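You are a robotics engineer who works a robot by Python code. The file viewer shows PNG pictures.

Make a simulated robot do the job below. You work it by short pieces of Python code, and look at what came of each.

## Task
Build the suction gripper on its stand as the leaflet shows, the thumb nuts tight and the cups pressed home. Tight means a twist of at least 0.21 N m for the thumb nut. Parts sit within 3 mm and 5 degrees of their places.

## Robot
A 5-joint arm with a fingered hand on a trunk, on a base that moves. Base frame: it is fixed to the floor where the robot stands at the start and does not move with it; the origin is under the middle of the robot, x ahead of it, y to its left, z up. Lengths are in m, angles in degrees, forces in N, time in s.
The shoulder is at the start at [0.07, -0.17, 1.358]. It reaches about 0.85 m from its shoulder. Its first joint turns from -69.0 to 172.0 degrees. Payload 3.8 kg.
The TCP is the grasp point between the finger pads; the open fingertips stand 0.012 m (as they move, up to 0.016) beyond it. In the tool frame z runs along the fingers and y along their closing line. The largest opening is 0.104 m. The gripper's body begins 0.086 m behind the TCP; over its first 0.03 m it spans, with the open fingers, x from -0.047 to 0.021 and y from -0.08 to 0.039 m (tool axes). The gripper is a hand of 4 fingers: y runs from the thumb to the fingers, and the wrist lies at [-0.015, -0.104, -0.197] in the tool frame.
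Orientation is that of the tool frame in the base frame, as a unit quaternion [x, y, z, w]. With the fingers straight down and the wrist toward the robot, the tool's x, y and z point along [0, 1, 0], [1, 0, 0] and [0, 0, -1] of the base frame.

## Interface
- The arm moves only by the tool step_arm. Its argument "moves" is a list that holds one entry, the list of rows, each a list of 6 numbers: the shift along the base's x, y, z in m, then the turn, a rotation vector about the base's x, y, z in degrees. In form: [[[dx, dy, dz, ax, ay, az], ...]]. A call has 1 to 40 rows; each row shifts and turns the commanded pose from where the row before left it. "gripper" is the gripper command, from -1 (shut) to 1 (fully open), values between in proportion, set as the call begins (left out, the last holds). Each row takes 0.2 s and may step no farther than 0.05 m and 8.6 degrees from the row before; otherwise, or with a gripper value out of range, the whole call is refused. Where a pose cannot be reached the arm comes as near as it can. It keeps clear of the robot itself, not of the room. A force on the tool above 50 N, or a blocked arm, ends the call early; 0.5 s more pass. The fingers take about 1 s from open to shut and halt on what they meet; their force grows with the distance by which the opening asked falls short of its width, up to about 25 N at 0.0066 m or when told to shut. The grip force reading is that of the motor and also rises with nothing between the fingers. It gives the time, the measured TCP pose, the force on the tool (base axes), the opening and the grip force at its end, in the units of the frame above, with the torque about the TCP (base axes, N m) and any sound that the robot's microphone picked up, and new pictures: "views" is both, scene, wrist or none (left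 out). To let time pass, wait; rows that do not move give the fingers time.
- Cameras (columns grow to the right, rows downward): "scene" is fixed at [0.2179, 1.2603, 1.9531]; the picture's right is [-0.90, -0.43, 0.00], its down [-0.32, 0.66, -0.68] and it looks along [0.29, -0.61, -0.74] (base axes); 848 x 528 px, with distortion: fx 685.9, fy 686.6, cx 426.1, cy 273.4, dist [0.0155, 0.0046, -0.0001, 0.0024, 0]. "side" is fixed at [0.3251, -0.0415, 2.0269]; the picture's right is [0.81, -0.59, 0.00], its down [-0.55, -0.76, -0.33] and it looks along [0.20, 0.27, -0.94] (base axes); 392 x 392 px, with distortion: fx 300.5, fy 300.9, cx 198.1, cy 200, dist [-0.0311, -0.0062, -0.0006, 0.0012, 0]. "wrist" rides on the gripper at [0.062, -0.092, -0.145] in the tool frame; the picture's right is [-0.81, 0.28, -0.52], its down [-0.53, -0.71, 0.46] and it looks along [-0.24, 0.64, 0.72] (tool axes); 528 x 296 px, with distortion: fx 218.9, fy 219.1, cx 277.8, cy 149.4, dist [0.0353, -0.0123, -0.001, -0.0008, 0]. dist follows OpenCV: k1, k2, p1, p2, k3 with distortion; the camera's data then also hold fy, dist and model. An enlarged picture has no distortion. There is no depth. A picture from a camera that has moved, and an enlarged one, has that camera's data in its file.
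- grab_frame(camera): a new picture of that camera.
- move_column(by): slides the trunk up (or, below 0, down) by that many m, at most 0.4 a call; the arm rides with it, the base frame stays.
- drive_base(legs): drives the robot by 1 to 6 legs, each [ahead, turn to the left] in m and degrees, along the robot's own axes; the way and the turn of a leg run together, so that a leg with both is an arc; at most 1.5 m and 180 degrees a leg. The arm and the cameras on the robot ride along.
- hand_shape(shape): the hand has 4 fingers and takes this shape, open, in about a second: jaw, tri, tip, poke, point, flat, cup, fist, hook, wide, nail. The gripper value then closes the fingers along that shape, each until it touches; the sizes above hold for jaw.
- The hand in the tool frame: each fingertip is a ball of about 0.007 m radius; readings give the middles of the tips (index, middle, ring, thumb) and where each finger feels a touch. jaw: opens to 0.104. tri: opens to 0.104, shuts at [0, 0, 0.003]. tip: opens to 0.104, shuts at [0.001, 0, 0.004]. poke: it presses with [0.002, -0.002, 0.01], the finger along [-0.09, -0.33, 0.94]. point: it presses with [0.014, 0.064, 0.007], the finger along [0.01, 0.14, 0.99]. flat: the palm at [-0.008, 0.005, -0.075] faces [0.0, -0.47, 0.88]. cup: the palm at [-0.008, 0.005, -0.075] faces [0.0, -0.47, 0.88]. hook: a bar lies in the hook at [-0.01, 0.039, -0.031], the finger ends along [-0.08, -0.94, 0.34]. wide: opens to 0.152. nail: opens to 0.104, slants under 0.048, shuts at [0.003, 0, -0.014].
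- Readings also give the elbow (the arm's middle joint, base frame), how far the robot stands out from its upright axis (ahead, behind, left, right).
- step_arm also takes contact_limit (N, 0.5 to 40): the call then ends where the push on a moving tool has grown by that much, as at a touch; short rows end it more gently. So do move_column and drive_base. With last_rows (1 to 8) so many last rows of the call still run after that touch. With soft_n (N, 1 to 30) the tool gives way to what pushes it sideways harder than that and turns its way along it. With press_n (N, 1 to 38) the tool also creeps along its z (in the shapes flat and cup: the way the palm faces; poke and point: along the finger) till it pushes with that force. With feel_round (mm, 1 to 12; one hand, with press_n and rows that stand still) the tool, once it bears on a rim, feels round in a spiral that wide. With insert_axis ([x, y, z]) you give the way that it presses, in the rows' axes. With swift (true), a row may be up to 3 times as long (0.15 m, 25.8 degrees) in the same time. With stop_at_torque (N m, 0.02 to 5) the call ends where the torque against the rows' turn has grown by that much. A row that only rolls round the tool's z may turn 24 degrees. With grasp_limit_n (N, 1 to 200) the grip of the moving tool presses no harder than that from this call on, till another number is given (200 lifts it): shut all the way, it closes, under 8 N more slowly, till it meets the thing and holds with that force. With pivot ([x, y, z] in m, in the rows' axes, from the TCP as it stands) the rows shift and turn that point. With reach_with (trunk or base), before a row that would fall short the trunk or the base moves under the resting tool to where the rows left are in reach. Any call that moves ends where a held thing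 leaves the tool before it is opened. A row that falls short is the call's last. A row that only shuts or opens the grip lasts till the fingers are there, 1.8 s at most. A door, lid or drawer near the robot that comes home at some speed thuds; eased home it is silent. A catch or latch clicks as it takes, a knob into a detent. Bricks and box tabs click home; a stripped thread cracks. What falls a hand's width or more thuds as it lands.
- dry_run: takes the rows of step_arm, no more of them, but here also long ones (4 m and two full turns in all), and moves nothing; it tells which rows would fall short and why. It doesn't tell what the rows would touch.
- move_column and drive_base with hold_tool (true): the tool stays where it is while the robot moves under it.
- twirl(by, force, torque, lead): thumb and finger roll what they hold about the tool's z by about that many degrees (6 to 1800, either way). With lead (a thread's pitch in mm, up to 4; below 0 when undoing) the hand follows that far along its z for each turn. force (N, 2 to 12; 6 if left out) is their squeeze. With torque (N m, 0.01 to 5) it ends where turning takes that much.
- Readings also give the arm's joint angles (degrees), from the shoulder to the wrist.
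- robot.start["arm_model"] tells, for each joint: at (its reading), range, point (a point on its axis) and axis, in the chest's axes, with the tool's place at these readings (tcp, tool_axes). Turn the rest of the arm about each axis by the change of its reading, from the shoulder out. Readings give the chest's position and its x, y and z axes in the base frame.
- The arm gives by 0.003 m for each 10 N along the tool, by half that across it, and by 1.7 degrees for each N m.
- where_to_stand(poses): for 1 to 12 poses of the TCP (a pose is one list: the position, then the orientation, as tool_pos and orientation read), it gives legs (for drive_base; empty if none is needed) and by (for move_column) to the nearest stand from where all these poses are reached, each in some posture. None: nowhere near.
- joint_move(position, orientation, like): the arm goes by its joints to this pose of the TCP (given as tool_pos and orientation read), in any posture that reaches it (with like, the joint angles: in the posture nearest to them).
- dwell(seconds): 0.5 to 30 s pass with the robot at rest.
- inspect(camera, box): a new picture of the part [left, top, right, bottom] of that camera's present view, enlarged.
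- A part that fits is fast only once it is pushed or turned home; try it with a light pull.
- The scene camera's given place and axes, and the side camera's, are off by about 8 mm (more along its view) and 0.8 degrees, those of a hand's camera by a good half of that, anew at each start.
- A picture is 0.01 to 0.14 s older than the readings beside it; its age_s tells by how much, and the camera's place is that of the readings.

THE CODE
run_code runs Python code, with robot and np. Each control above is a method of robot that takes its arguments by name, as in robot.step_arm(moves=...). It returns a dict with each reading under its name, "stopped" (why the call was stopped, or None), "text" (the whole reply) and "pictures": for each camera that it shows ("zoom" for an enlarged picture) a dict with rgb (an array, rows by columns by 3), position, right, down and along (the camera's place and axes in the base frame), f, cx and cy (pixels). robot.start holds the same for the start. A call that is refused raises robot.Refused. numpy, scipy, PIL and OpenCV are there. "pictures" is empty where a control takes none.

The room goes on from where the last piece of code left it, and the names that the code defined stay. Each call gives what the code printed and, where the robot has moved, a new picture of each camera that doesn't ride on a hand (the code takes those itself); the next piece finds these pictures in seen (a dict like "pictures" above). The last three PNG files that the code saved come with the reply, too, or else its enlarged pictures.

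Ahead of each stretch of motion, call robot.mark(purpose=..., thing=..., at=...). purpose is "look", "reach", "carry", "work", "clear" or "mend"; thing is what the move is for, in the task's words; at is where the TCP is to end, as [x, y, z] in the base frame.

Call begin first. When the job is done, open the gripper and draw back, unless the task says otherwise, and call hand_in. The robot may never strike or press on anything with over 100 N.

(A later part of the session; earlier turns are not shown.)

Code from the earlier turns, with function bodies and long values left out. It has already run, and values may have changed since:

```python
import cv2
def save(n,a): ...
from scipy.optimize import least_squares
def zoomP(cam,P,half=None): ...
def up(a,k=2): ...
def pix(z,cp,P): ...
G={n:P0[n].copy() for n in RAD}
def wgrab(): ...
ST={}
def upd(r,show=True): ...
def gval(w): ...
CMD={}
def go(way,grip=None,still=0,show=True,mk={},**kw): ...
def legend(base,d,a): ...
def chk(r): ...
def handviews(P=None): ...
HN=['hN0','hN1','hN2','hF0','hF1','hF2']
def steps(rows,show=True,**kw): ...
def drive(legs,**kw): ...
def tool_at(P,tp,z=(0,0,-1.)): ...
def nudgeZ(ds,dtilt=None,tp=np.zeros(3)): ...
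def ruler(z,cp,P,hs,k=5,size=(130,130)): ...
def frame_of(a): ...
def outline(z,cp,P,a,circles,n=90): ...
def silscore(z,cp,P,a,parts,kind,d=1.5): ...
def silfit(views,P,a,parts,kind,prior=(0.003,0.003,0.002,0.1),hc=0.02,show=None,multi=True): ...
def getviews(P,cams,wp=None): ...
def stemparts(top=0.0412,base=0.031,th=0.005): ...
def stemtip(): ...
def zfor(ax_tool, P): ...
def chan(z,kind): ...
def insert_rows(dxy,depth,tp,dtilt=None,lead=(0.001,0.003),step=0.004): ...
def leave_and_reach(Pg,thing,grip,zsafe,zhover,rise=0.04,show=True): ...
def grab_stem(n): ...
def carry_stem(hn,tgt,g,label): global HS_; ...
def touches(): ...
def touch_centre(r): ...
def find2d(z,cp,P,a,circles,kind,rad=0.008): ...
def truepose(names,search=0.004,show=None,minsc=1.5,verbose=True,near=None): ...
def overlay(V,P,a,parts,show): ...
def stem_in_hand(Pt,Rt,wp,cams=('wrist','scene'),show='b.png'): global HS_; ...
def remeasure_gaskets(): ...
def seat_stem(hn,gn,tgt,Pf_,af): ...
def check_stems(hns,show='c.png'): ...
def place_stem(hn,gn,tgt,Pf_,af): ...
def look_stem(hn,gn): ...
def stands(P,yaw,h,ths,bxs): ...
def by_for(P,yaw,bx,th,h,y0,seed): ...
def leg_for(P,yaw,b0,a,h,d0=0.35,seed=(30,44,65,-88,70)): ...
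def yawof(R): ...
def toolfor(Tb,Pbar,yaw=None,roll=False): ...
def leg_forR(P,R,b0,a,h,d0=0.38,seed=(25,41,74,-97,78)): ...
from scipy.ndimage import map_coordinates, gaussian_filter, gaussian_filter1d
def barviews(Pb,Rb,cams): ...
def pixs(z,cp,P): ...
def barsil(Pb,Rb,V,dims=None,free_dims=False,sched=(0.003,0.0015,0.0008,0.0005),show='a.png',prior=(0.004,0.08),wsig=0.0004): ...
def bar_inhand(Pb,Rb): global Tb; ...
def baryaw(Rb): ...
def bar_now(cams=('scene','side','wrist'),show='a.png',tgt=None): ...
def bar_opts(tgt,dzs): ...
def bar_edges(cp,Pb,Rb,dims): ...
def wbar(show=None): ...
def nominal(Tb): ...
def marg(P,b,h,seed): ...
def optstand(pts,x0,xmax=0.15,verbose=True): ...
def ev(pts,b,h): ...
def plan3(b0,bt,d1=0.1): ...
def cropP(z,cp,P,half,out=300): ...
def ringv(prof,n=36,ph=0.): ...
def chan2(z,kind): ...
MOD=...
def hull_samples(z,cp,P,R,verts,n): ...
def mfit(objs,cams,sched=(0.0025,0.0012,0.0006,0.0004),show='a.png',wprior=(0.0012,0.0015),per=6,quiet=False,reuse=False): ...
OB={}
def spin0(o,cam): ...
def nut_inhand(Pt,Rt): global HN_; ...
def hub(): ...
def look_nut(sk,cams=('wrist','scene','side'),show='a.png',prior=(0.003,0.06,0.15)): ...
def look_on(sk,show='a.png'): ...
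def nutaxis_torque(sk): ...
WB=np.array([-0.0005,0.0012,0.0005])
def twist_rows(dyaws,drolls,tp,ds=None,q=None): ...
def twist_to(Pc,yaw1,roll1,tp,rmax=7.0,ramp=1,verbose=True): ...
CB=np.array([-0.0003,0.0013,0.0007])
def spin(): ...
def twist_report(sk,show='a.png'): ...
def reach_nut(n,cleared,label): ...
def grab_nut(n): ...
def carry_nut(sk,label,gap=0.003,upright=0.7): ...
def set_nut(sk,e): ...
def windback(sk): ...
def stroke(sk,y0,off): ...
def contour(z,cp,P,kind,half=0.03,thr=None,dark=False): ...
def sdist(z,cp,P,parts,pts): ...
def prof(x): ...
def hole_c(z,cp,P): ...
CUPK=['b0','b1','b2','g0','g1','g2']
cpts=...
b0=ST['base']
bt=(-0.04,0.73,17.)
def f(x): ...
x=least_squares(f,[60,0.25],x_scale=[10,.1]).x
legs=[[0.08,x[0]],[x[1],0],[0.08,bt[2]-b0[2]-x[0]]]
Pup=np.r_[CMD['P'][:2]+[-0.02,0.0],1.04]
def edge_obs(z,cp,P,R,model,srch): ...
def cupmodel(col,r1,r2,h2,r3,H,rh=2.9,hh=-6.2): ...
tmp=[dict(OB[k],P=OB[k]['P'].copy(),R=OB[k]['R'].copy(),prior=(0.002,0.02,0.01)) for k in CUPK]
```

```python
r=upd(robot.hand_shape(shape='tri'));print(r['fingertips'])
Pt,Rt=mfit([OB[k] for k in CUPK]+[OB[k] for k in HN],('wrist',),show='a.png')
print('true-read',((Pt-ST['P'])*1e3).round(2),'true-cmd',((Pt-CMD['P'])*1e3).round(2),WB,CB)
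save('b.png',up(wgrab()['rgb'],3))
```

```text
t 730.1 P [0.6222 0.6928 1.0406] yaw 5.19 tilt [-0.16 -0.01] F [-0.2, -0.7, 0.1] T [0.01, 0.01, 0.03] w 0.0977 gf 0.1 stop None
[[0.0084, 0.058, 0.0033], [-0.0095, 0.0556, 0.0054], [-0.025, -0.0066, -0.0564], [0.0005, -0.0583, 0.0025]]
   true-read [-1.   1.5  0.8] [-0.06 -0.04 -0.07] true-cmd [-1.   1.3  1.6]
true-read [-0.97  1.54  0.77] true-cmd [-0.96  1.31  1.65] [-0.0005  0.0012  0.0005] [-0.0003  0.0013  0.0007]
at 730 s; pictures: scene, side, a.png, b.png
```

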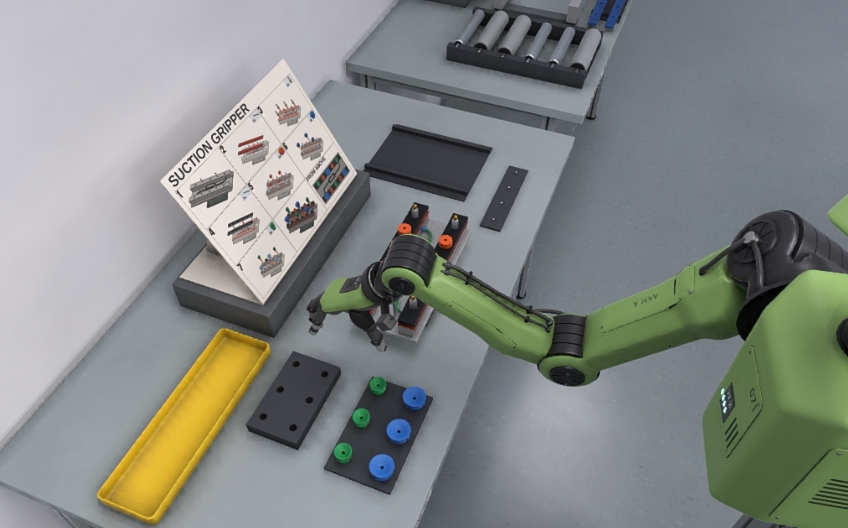

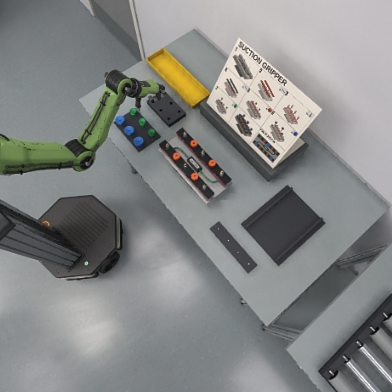

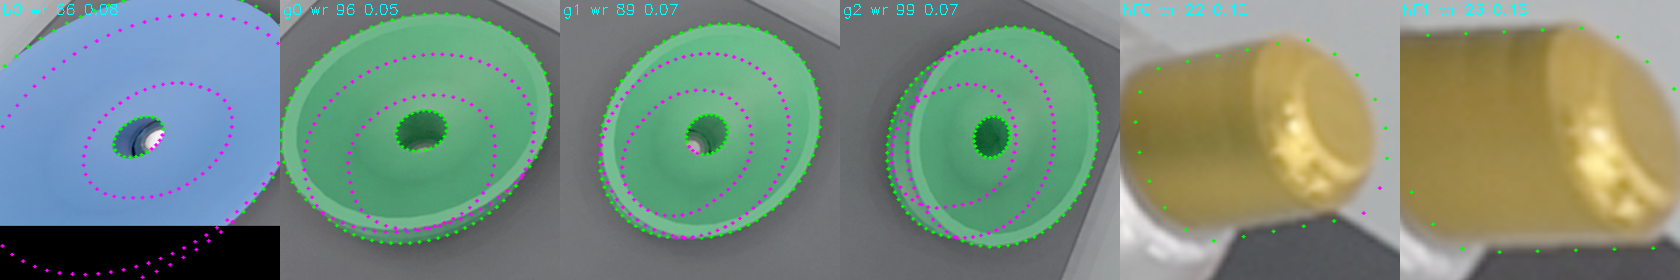

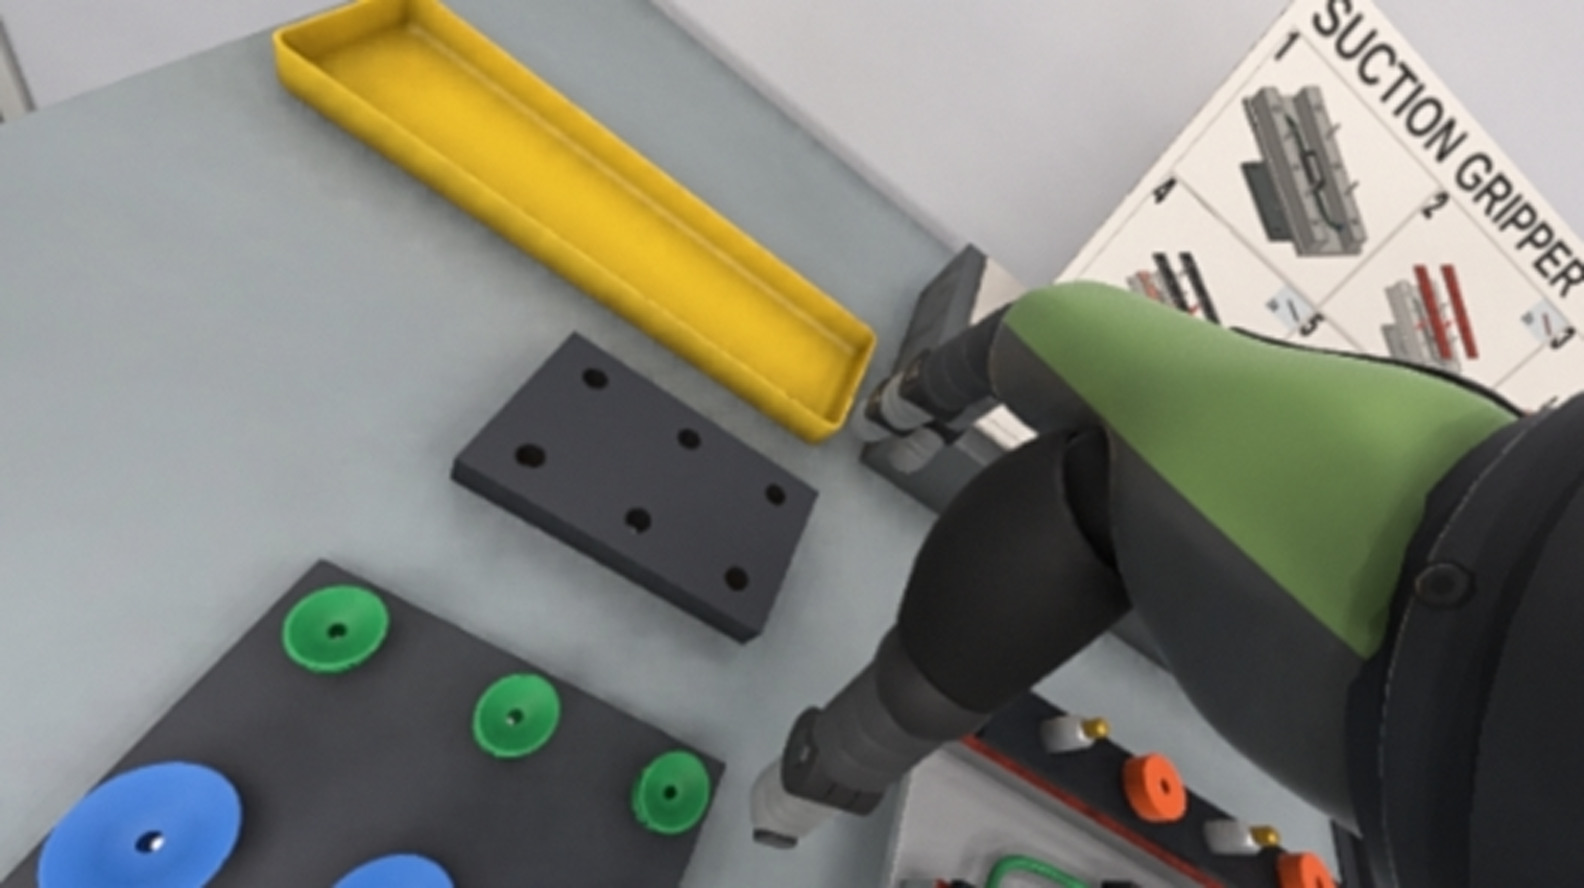

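```python
WB=np.array([-0.0008,0.0014,0.0006]);CB=np.array([-0.0007,0.0013,0.001])
TPC={'b':np.array([-0.0003,0.0006,-0.0065]),'g':np.array([-0.0003,0.0008,-0.0060])}  # rim centre in the tool
OPEN={'b':0.056,'g':0.044}
left=list(CUPK)
def cup_goal(k):return tool_at(OB[k]['P'],TPC[k[0]])-CB
def see_cup(k,show='a.png'):
    Pt,Rt=mfit([OB[j] for j in left],('wrist',),show=show);t=Rt.T@(OB[k]['P']-Pt);d=Rt@(t-TPC[k[0]])
    print('   rim in tool',(t*1e3).round(1),'needed shift',(d*1e3).round(1));return d
k='b2';Pg=cup_goal(k)
robot.mark(purpose='reach',thing='blue cup',at=Pg.tolist())
chk(go([np.r_[Pg[:2]+[0.01,0.003],0.95],np.r_[Pg[:2],0.915],Pg],grip=OPEN['b'],mk=dict(vmax=.04,rmax=7,blend=.03)))
print(ST['fingertips'],touches());d=see_cup(k);save('b.png',handviews())
```

```text
t 732.1 P [0.5149 0.663  0.8778] yaw 5.27 tilt [-0.01  0.16] F [0.5, 0.0, -0.4] T [0.02, -0.03, 0.03] w 0.0549 gf 0.0 stop None
    joints allow a turn about the tool's z of: [0.0, 0.0]
    aim [0.5146 0.6625 0.8785] yaw 5.25 err [ 0.3  0.5 -0.7] rows 7 margin 26
[[0.0081, 0.0357, 0.0042], [-0.009, 0.0349, 0.0032], [-0.0243, -0.0071, -0.0552], [0.0, -0.0345, 0.003]] []
   true-read [-0.7 -0.  -0.7] [ 0.03  0.   -0.1 ] true-cmd [-0.4  0.5 -1.4]
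   rim in tool [ 0.6  0.4 -8.9] needed shift [-0.3  0.9  2.4]
at 732 s; pictures: scene, side, a.png, b.png
```

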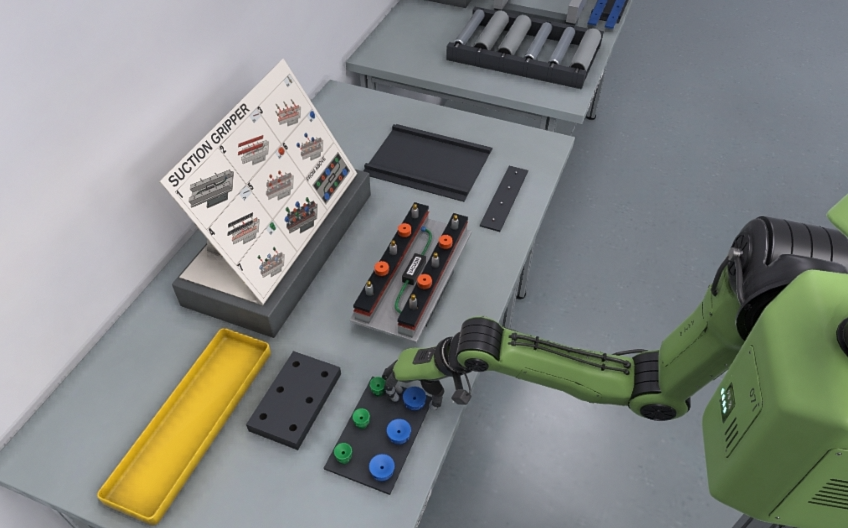

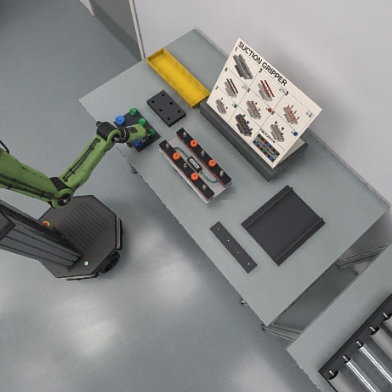

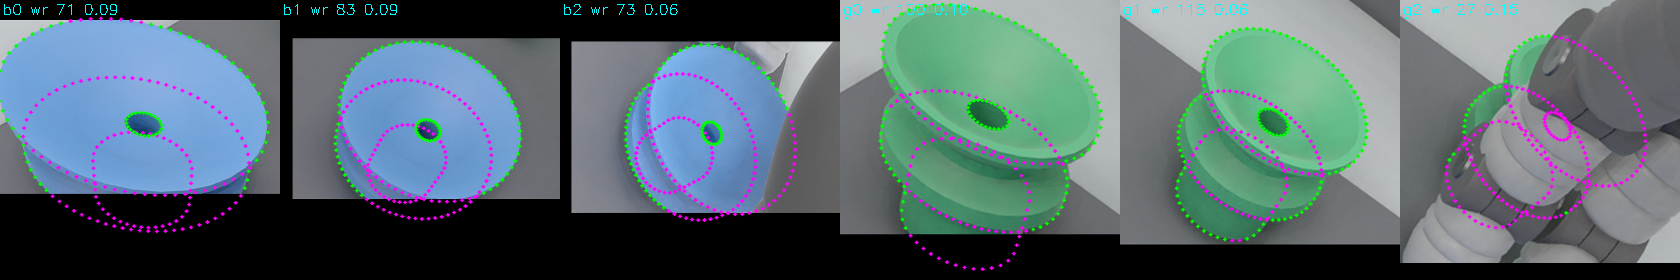

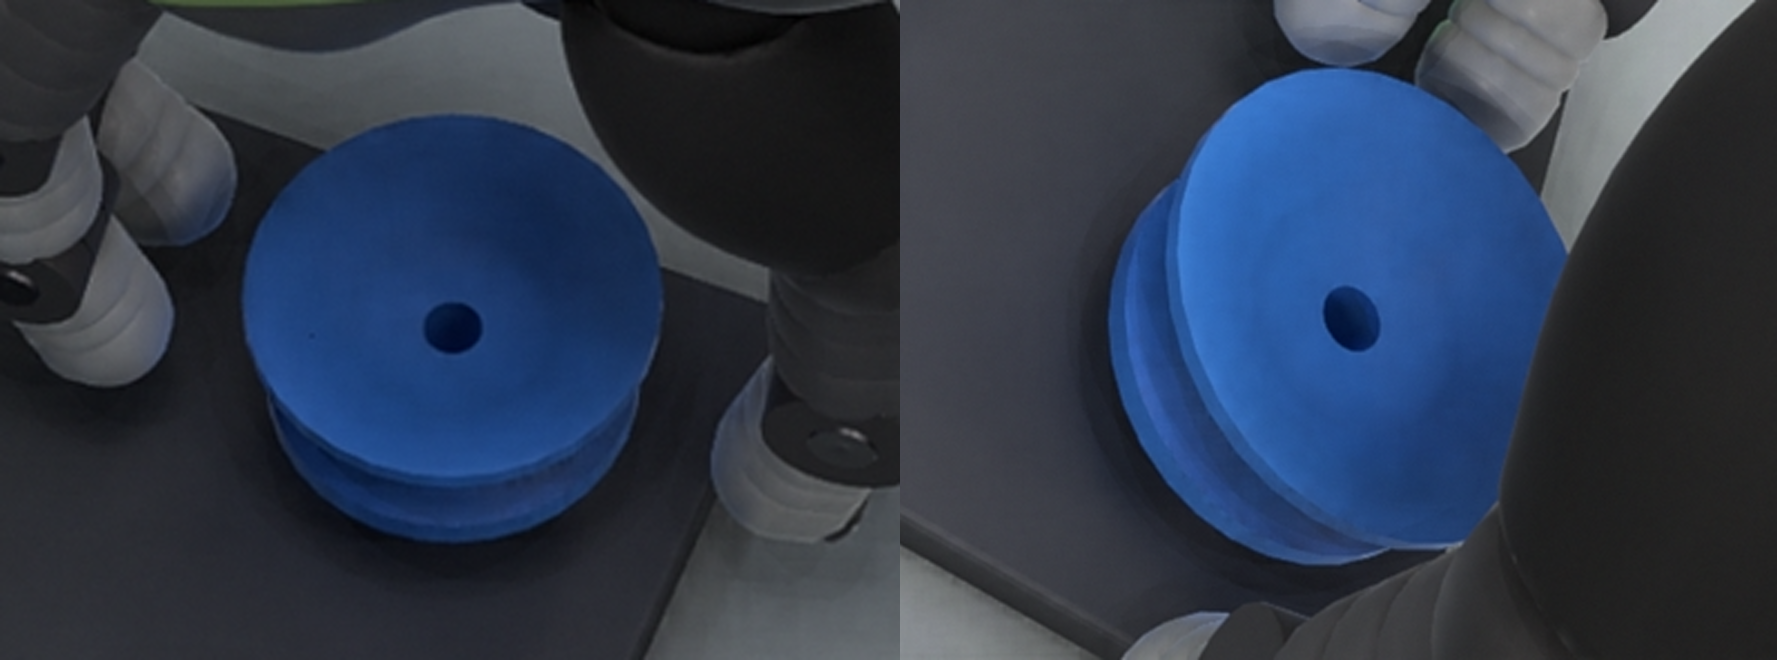

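```python
TPC['b'][2]=-0.0055;d[2]+=0.001
chk(steps(nudgeZ([d])+[[0]*6]*2))
chk(steps([[0]*6],gripper=-1,grasp_limit_n=8))
print(ST['fingertips'],touches())
CUP=dict(OB[k],P=OB[k]['P'].copy(),R=np.eye(3),prior=(0.003,0.1,0.01))
left.remove(k)
Pt,Rt=mfit([CUP]+[OB[j] for j in left],('wrist','scene'),show='a.png')
print('moved',((CUP['P']-OB[k]['P'])*1e3).round(1),'axis',np.degrees(CUP['R'][:2,2]).round(1),'in tool',(Rt.T@(CUP['P']-Pt)*1e3).round(1))
save('b.png',handviews())
```

```text
t 732.8 P [0.5141 0.6643 0.8814] yaw 5.27 tilt [-0.09  0.24] F [-0.2, 1.0, -0.3] T [0.02, -0.03, 0.04] w 0.055 gf 0.0 stop None
    mean force: [-0.01, 0.36, 0.24] | joints allow a turn about the tool's z of: [0.0, 0.0]
t 734.7 P [0.5142 0.6642 0.8813] yaw 5.27 tilt [-0.09  0.24] F [0.9, -0.1, 0.3] T [0.01, -0.02, 0.01] w 0.0354 gf 7.7 stop None
    mean force: [0.05, -0.06, -0.04] | touch: [[0.0057, 0.019, 0.0035], [-0.0082, 0.0197, 0.0028], -, [-0.0006, -0.0204, 0.0022]] | joints allow a turn about the tool's z of: [0.0, 0.0]
[[0.009, 0.0229, 0.0038], [-0.0094, 0.0244, 0.0036], [-0.0258, -0.0064, -0.062], [-0.0002, -0.025, 0.0028]] [array([0.0057, 0.019 , 0.0035]), array([-0.0082,  0.0197,  0.0028]), array([-0.0006, -0.0204,  0.0022])]
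   true-read [-0.6  1.5 -0.1] [-0.02 -0.03 -0.03] true-cmd [-0.7  2.3 -0.6]
moved [-1.2 -0.6  0.6] axis [-1.1 -0. ] in tool [-2.7 -0.6 -5.4]
at 735 s; pictures: scene, side, a.png, b.png
```

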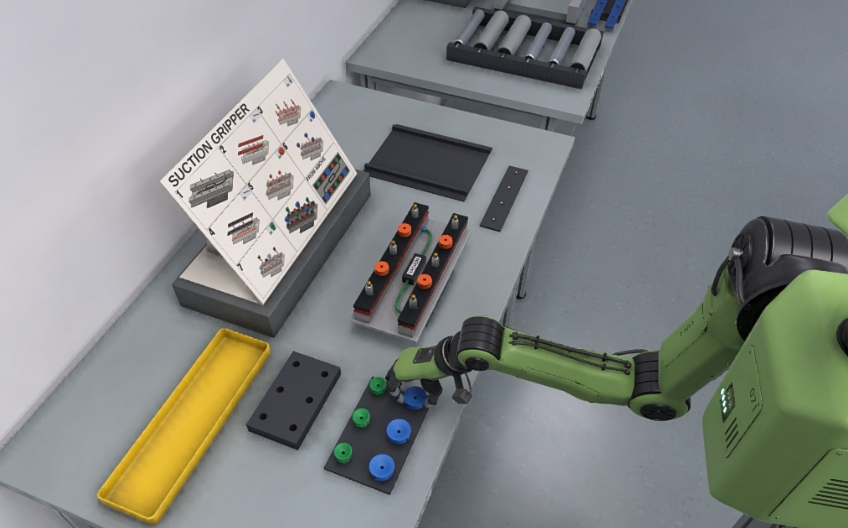

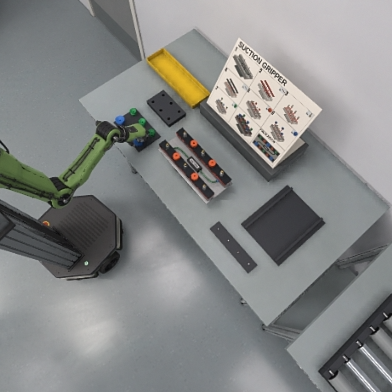

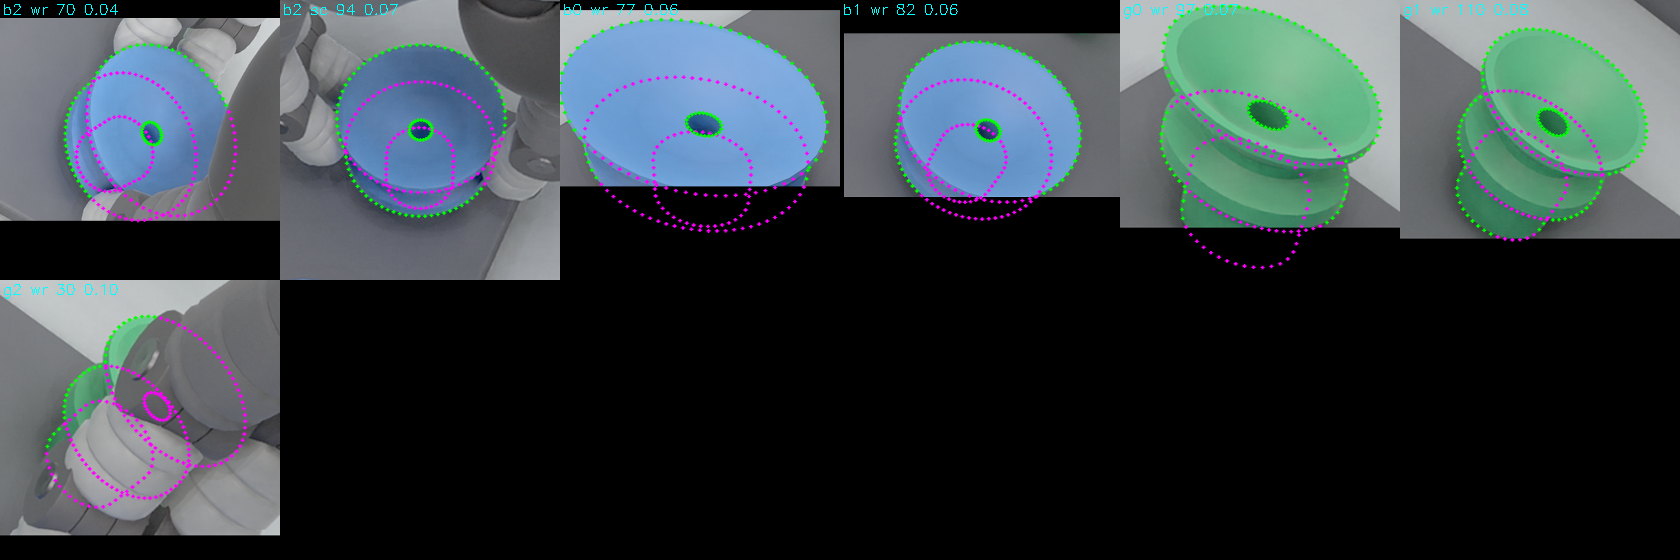

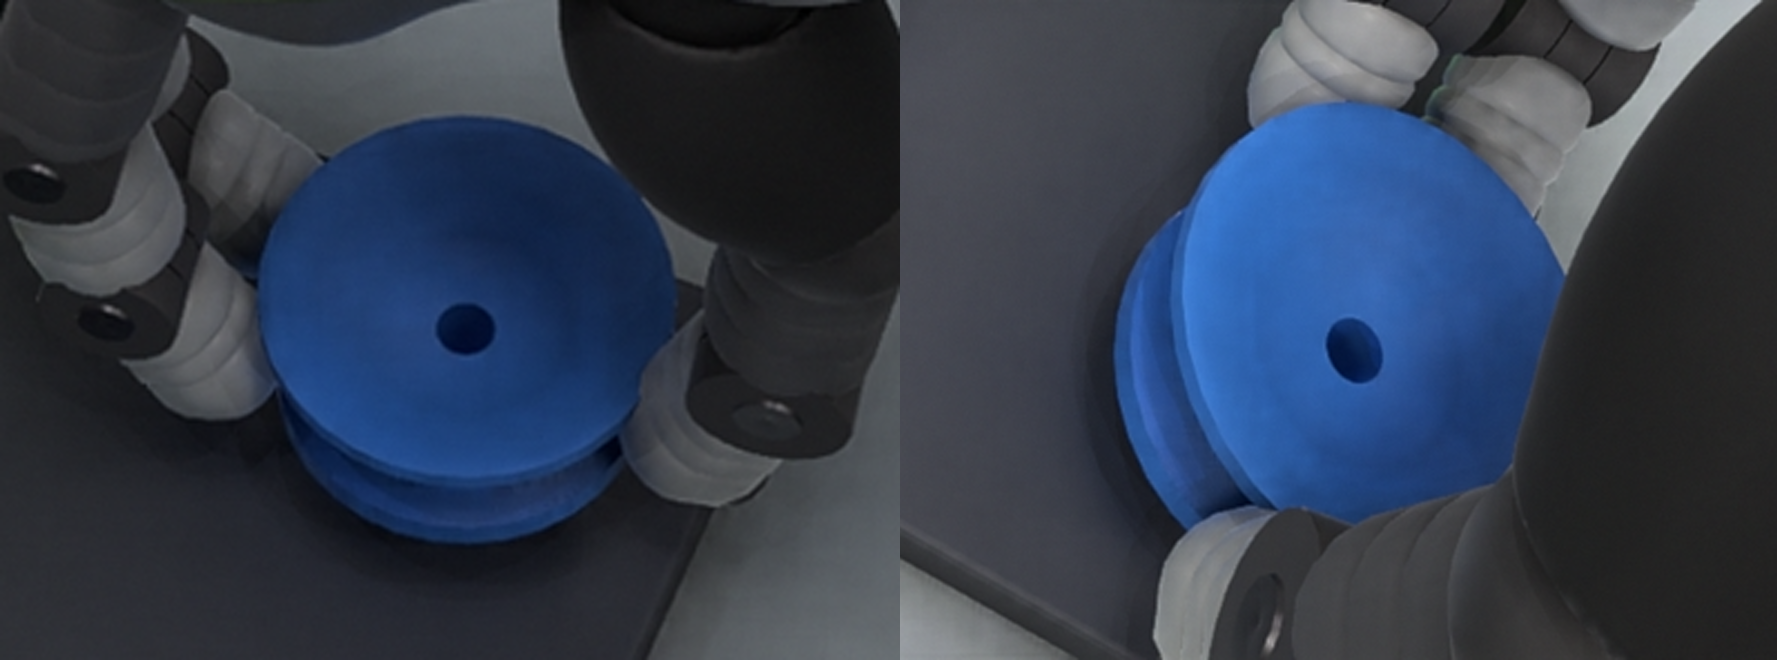

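```python
CH=0.030
def cup_inhand(Pt,Rt):
    global HC
    HC=(Rt.T@(CUP['P']-Pt),Rt.T@CUP['R'])
    print('   in hand',(HC[0]*1e3).round(1),'axis in tool',np.degrees(HC[1][:2,2]).round(1),'axis',np.degrees(CUP['R'][:2,2]).round(1))
def neck():return HC[0]-HC[1][:,2]*CH
cup_inhand(Pt,Rt)
placed=[]
def carry_cup(sk,label,gap=0.004,zs=1.04,force=16):
    Ph=OB[sk]['P']+[0,0,gap];a=HC[1][:,2]*0.7+np.array([0,0,-1.])*0.3;a/=np.linalg.norm(a)
    zt=zfor(a,Ph+[0,0,.025]);Pg=tool_at(Ph,neck(),zt)-CB
    robot.mark(purpose='carry',thing=label,at=(Pg-[0,0,gap+0.009]).tolist())
    P=CMD['P'];d=(Pg-P)*[1,1,0];d/=np.linalg.norm(d);t=max(0.02,(0.625-P[1])/d[1])
    return chk(go([P+[0,0,0.055],np.r_[(P+d*t)[:2],zs],np.r_[Pg[:2],zs],Pg],mk=dict(vmax=.04,rmax=7.5,blend=.028,Rt=zt),grasp_limit_n=force))
def look_cup(sk,cams=('wrist','scene','side'),show='a.png',prior=(0.003,0.08,0.01)):
    CUP.update(P=ST['P']+WB+ST['R']@HC[0],R=ST['R']@HC[1],prior=prior)
    refs=[OB[k] for k in HN if k!=sk and k not in placed]+[OB['cup_'+k] for k in placed]+[OB[k] for k in('nutF1','nutF3','nutN3','nutN1')]
    refs=[o for o in refs if np.linalg.norm(o['P']-CUP['P'])<0.2]
    Pt,Rt=mfit([CUP]+refs,cams,show=show);cup_inhand(Pt,Rt)
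    e=CUP['P']-CUP['R'][:,2]*CH-OB[sk]['P'];print('   neck from barb top',(e*1e3).round(2),'rim z %.4f'%CUP['P'][2])
    return e
sk='hN2';carry_cup(sk,'blue cup');print(touches())
e=look_cup(sk);save('b.png',handviews())
```

```text
in hand [-2.7 -0.6 -5.4] axis in tool [ 0.3 -1.1] axis [-1.1 -0. ]
t 738.6 P [0.6052 0.2936 1.01  ] yaw -77.94 tilt [0.25 0.95] F [-0.3, 0.1, -0.2] T [-0.02, 0.02, 0.01] w 0.0328 gf 15.8 stop None
    touch: [[0.0075, 0.0184, 0.0036], [-0.0082, 0.0191, 0.0035], -, [-0.0014, -0.0181, 0.0021]] | joints allow a turn about the tool's z of: [0.0, 0.0]
    aim [0.6041 0.2939 1.0096] yaw -77.88 err [ 1.1 -0.3  0.4] rows 17 margin 9
[array([0.0075, 0.0184, 0.0036]), array([-0.0082,  0.0191,  0.0035]), array([-0.0014, -0.0181,  0.0021])]
   true-read [0.9 2.8 0.2] [-0.    0.01 -0.02] true-cmd [1.9 2.5 0.6]
   in hand [-4.6  1.9 -5.2] axis in tool [-0.6 -0.1] axis [-0.8 -0.9]
   neck from barb top [ 1.69 -0.97  3.38] rim z 1.0154
at 739 s; pictures: scene, side, a.png, b.png
```

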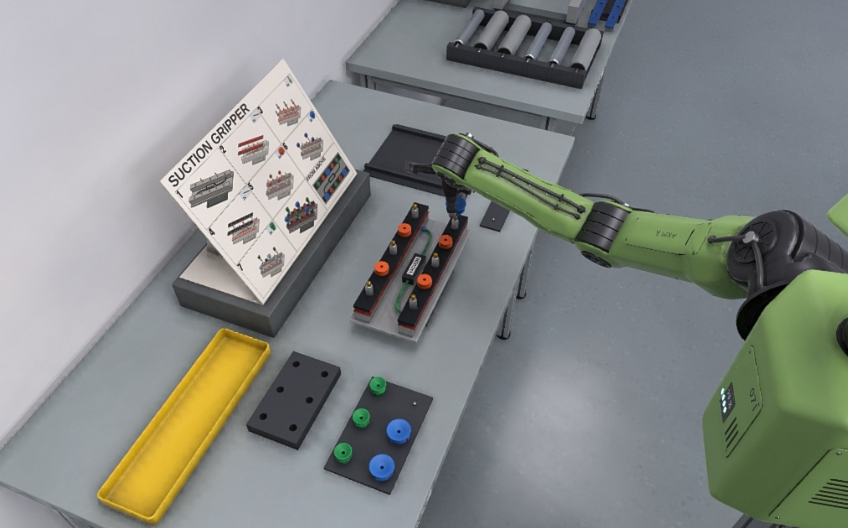

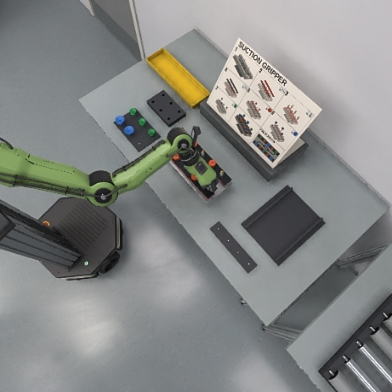

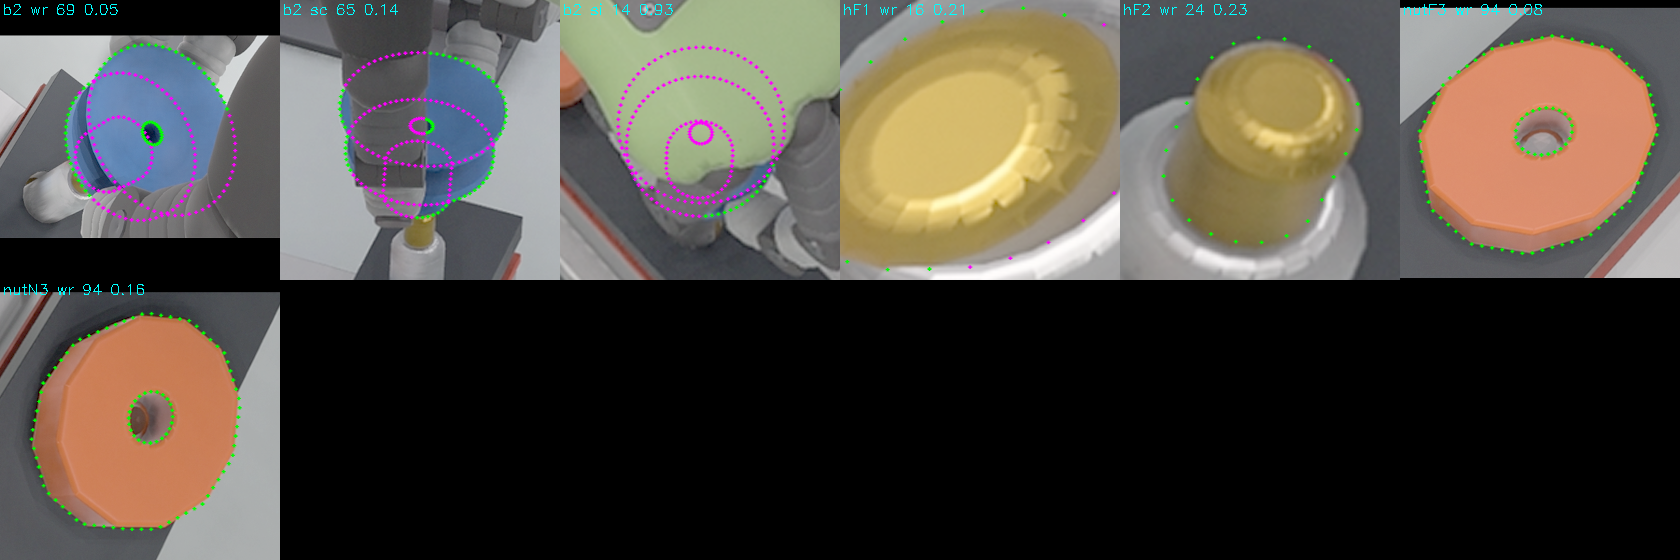

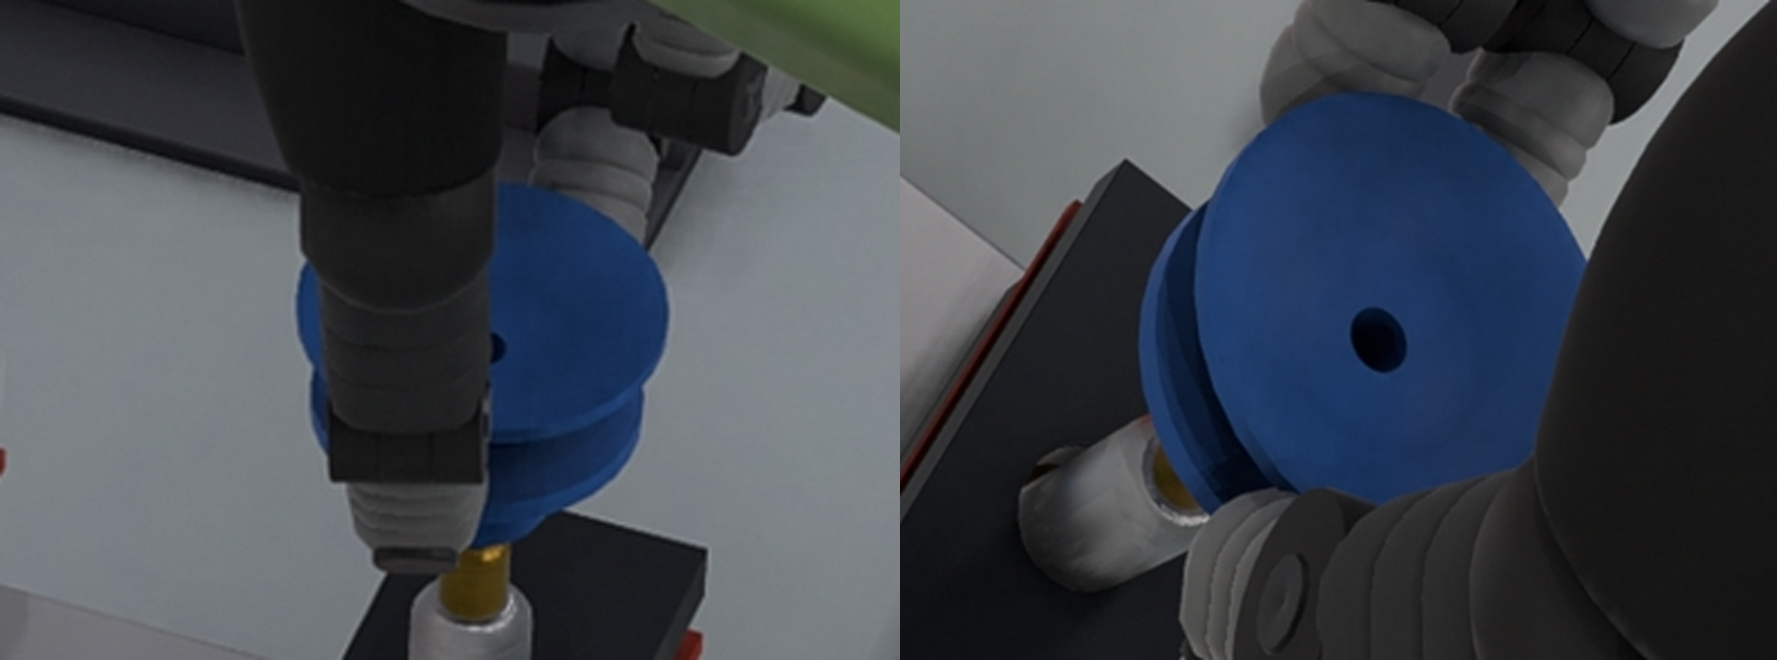

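```python
d=-e*[1,1,0];dt=np.cross(CUP['R'][:,2],[0,0,1.])*0.7
chk(steps(nudgeZ([d*0.6+[0,0,-0.0005],d+[0,0,-0.001]],dt,neck())))
e=look_cup(sk,cams=('wrist','scene'))
if np.linalg.norm(e[:2])<0.0012:
    d=-e*[1,1,0];zs=np.linspace(0,e[2]+0.010,8)[1:]
    r=steps(nudgeZ([d+[0,0,-z] for z in zs],None,neck()),contact_limit=4)
    e=look_cup(sk,cams=('wrist','scene'))
save('b.png',handviews())
```

```text
t 739.5 P [0.6023 0.2954 1.0088] yaw -76.11 tilt [-0.38  0.3 ] F [0.1, -0.3, -0.3] T [0.01, -0.02, 0.01] w 0.0328 gf 16.1 stop None
    touch: [[0.007, 0.0192, 0.003], [-0.0079, 0.02, 0.0028], -, [-0.0007, -0.0193, 0.0024]] | joints allow a turn about the tool's z of: [0.0, 0.0]
   true-read [-0.3  3.6  1.1] [0.01 0.02 0.  ] true-cmd [-0.6  3.8  1.3]
   in hand [-2.8  3.5 -3.9] axis in tool [-0.8 -0.6] axis [-0.5  0.1]
   neck from barb top [-0.29 -0.02  1.82] rim z 1.0138
t 741.2 P [0.6036 0.295  0.9977] yaw -75.07 tilt [-0.37  0.18] F [1.0, -1.8, 1.3] T [-0.03, -0.05, 0.0] w 0.0278 gf 15.8 stop None
    touch: [[0.0078, 0.0168, 0.0037], [-0.0089, 0.0198, 0.0032], -, [-0.0002, -0.0174, 0.002]] | joints allow a turn about the tool's z of: [0.0, 0.0]
   true-read [-0.4  0.8 -0.1] [ 0.   -0.   -0.03] true-cmd [0.4 0.6 0.8]
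   in hand [-4.6  0.4 -6. ] axis in tool [-4.4  1.4] axis [-3.5 -2.7]
   neck from barb top [ 0.04  0.71 -8.3 ] rim z 1.0036
at 741 s; pictures: scene, side, a.png, b.png
```

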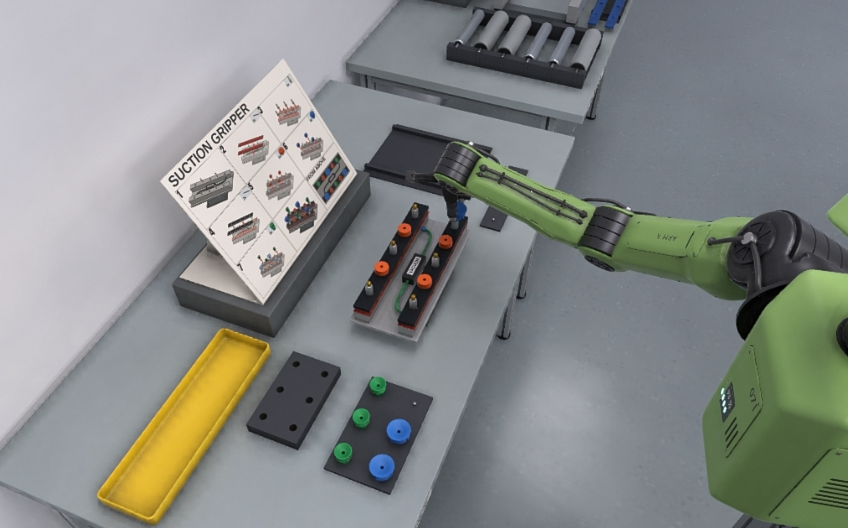

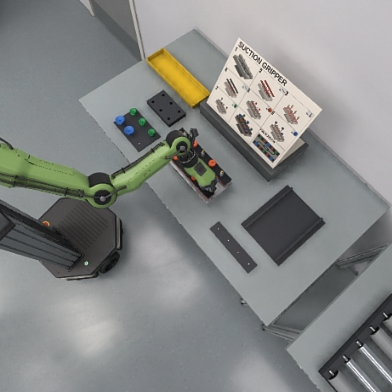

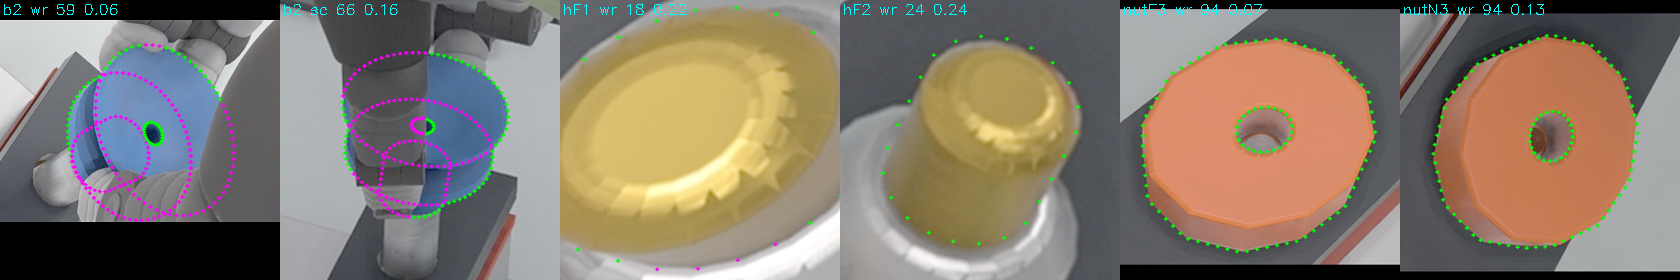

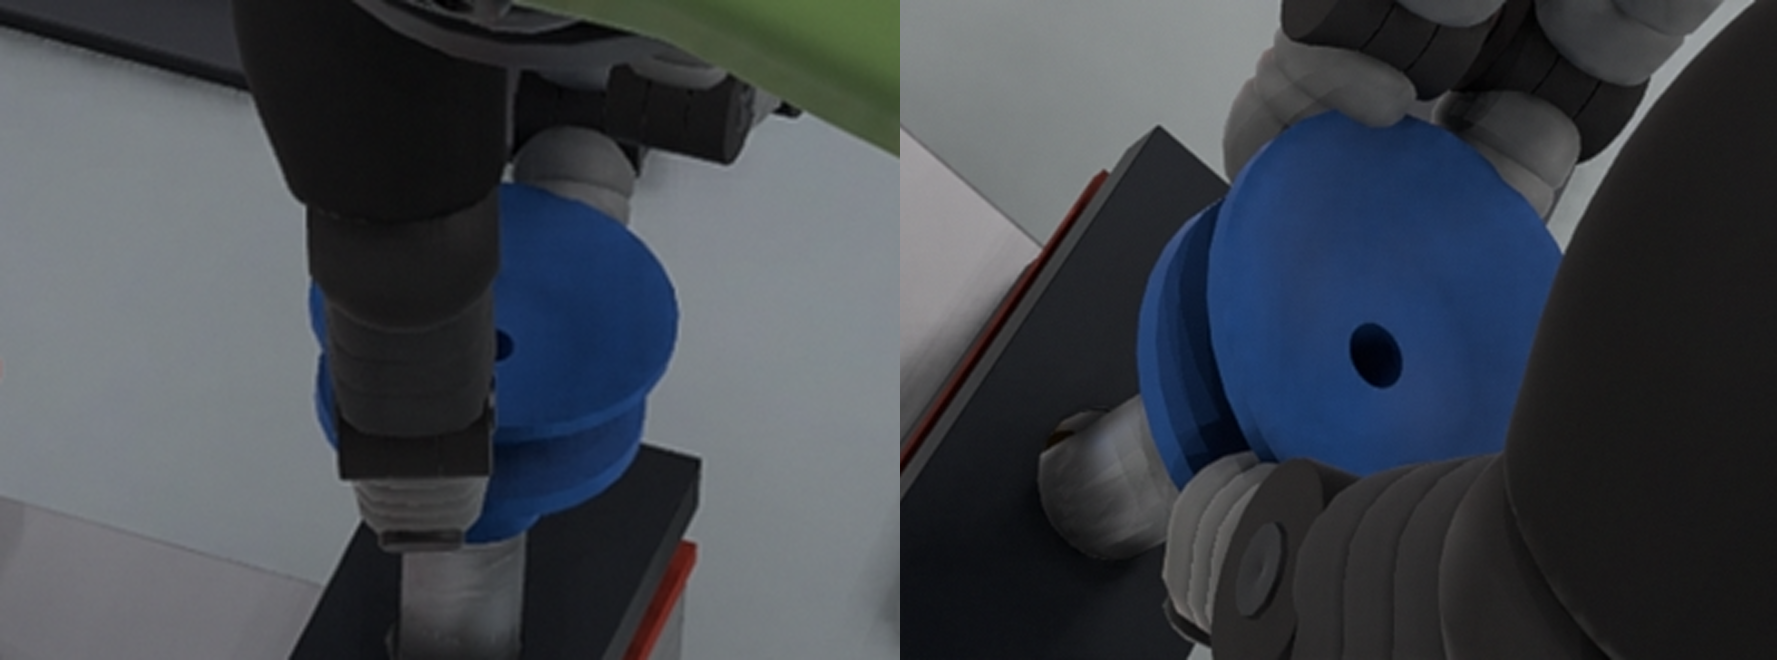

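```python
robot.mark(purpose='work',thing='blue cup',at=(CMD['P']-[0,0,0.004]).tolist())
d=(OB[sk]['P']-CUP['P'])*[1,1,0]*0.8;print(d)
r=steps(nudgeZ([d*min(1,(i+1)/2)+[0,0,-0.001*(i+1)] for i in range(7)]),contact_limit=12)
print(r['text'])
e=look_cup(sk,cams=('wrist','scene'));save('b.png',handviews())
```

```text
[ 0.0015  0.0006 -0.    ]
t 742.8 P [0.6043 0.2955 0.9929] yaw -74.02 tilt [-0.13  0.1 ] F [1.3, -0.3, 6.5] T [-0.1, 0.0, 0.03] w 0.0284 gf 15.9 stop None
    touch: [[0.0077, 0.0173, 0.0026], [-0.0095, 0.021, 0.0034], -, [0.0021, -0.0184, 0.0026]] | joints allow a turn about the tool's z of: [0.0, 0.0] | heard: snap
t: 742.8
tool_pos: [0.6043, 0.2955, 0.9929]
orientation: [0.99, 0.139, -0.001, -0.001]
ft_force: [1.3, -0.3, 6.5]
ft_torque: [-0.1, 0.0, 0.03]
gripper_width: 0.0284
finger_force: 15.9
shape: tri
fingertips: [[0.0072, 0.0178, 0.0029], [-0.01, 0.0215, 0.0026], [-0.0248, -0.0047, -0.0657], [0.0013, -0.0191, 0.0023]]
touch: [[0.0077, 0.0173, 0.0026], [-0.0095, 0.021, 0.0034], -, [0.0021, -0.0184, 0.0026]]
joint angles: [30.1, 40.8, 0.0, 65.8, 0.0, -88.8, 70.1]
elbow: [0.2761, 0.4139, 1.1634]
joints allow a turn about the tool's z of: [0.0, 0.0]
trunk travel left (down, up): [-0.821, 0.119]
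robot x, y, heading: [-0.0349, 0.7307, 15.0]
stands out: [0.586, 0.272, 0.309, 0.648]
chest position: [-0.0402, 0.7336, 1.3678]
chest axes: [[0.9656, 0.2599, 0.0004], [-0.2599, 0.9656, -0.0004], [-0.0004, 0.0003, 1.0]]
heard: snap
   true-read [-0.6  1.7 -0.1] [-0.    0.   -0.01] true-cmd [-0.6  1.4  3.1]
   in hand [-3.9  1.3 -8.2] axis in tool [-1.3 -0.1] axis [-1.1 -0.4]
   neck from barb top [  0.25   0.16 -10.96] rim z 1.0010
at 743 s; pictures: scene, side, a.png, b.png
```

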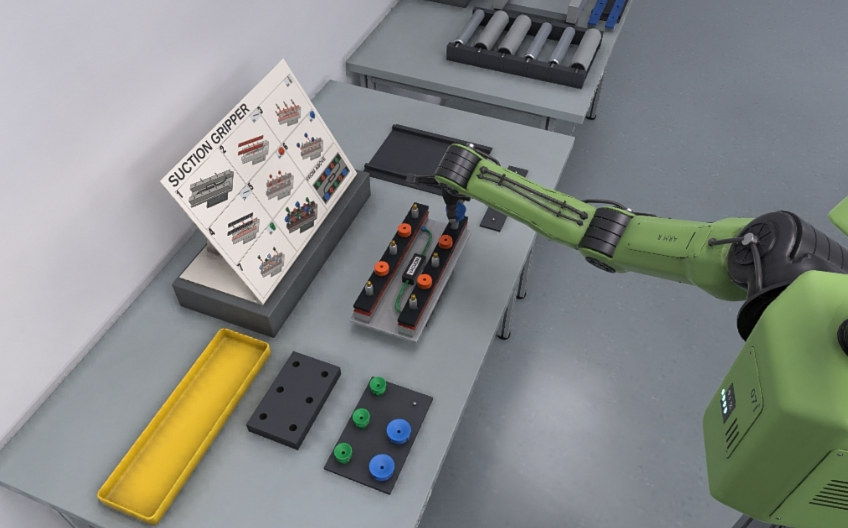

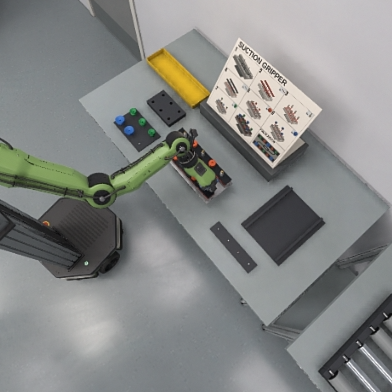

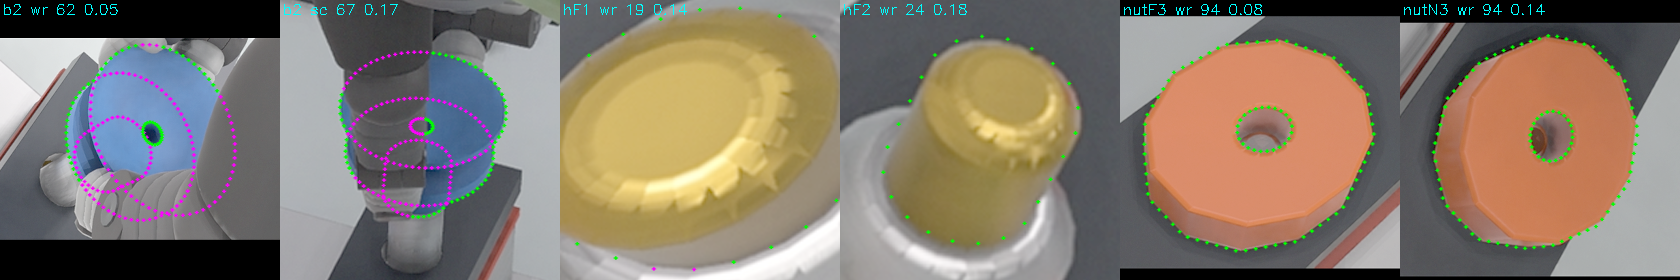

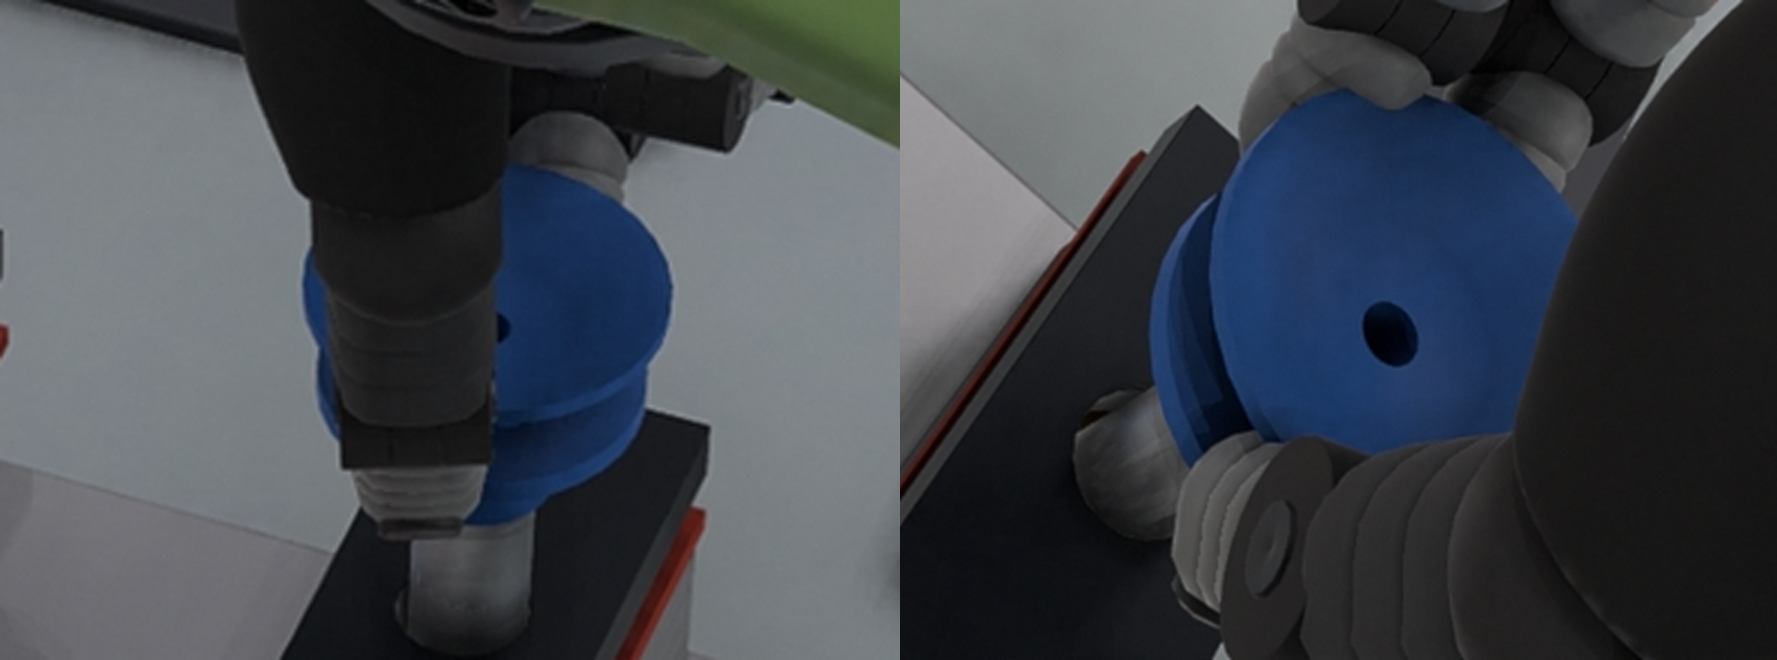

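```python
r=steps([[0,0,0.0025,0,0,0]]*2+[[0]*6]*2)
e=look_cup(sk,cams=('wrist','scene'))
```

```text
t 743.7 P [0.6042 0.2953 0.9934] yaw -74.02 tilt [-0.23 -0.03] F [1.7, 1.5, -0.2] T [-0.14, -0.01, -0.04] w 0.0275 gf 16.1 stop None
    mean force: [1.68, 0.43, -0.25] | touch: [[0.0078, 0.0175, 0.0028], [-0.0092, 0.0198, 0.0039], -, [0.0013, -0.0175, 0.0024]] | joints allow a turn about the tool's z of: [0.0, 0.0]
   true-read [0.1 4.2 1.2] [0.02 0.01 0.04] true-cmd [-0.   3.7 -0.2]
   in hand [-5.1  3.3 -6.3] axis in tool [-1.4 -0.4] axis [-1.3  0. ]
   neck from barb top [  0.23  -0.01 -11.11] rim z 1.0009
at 744 s; pictures: scene, side, a.png
```

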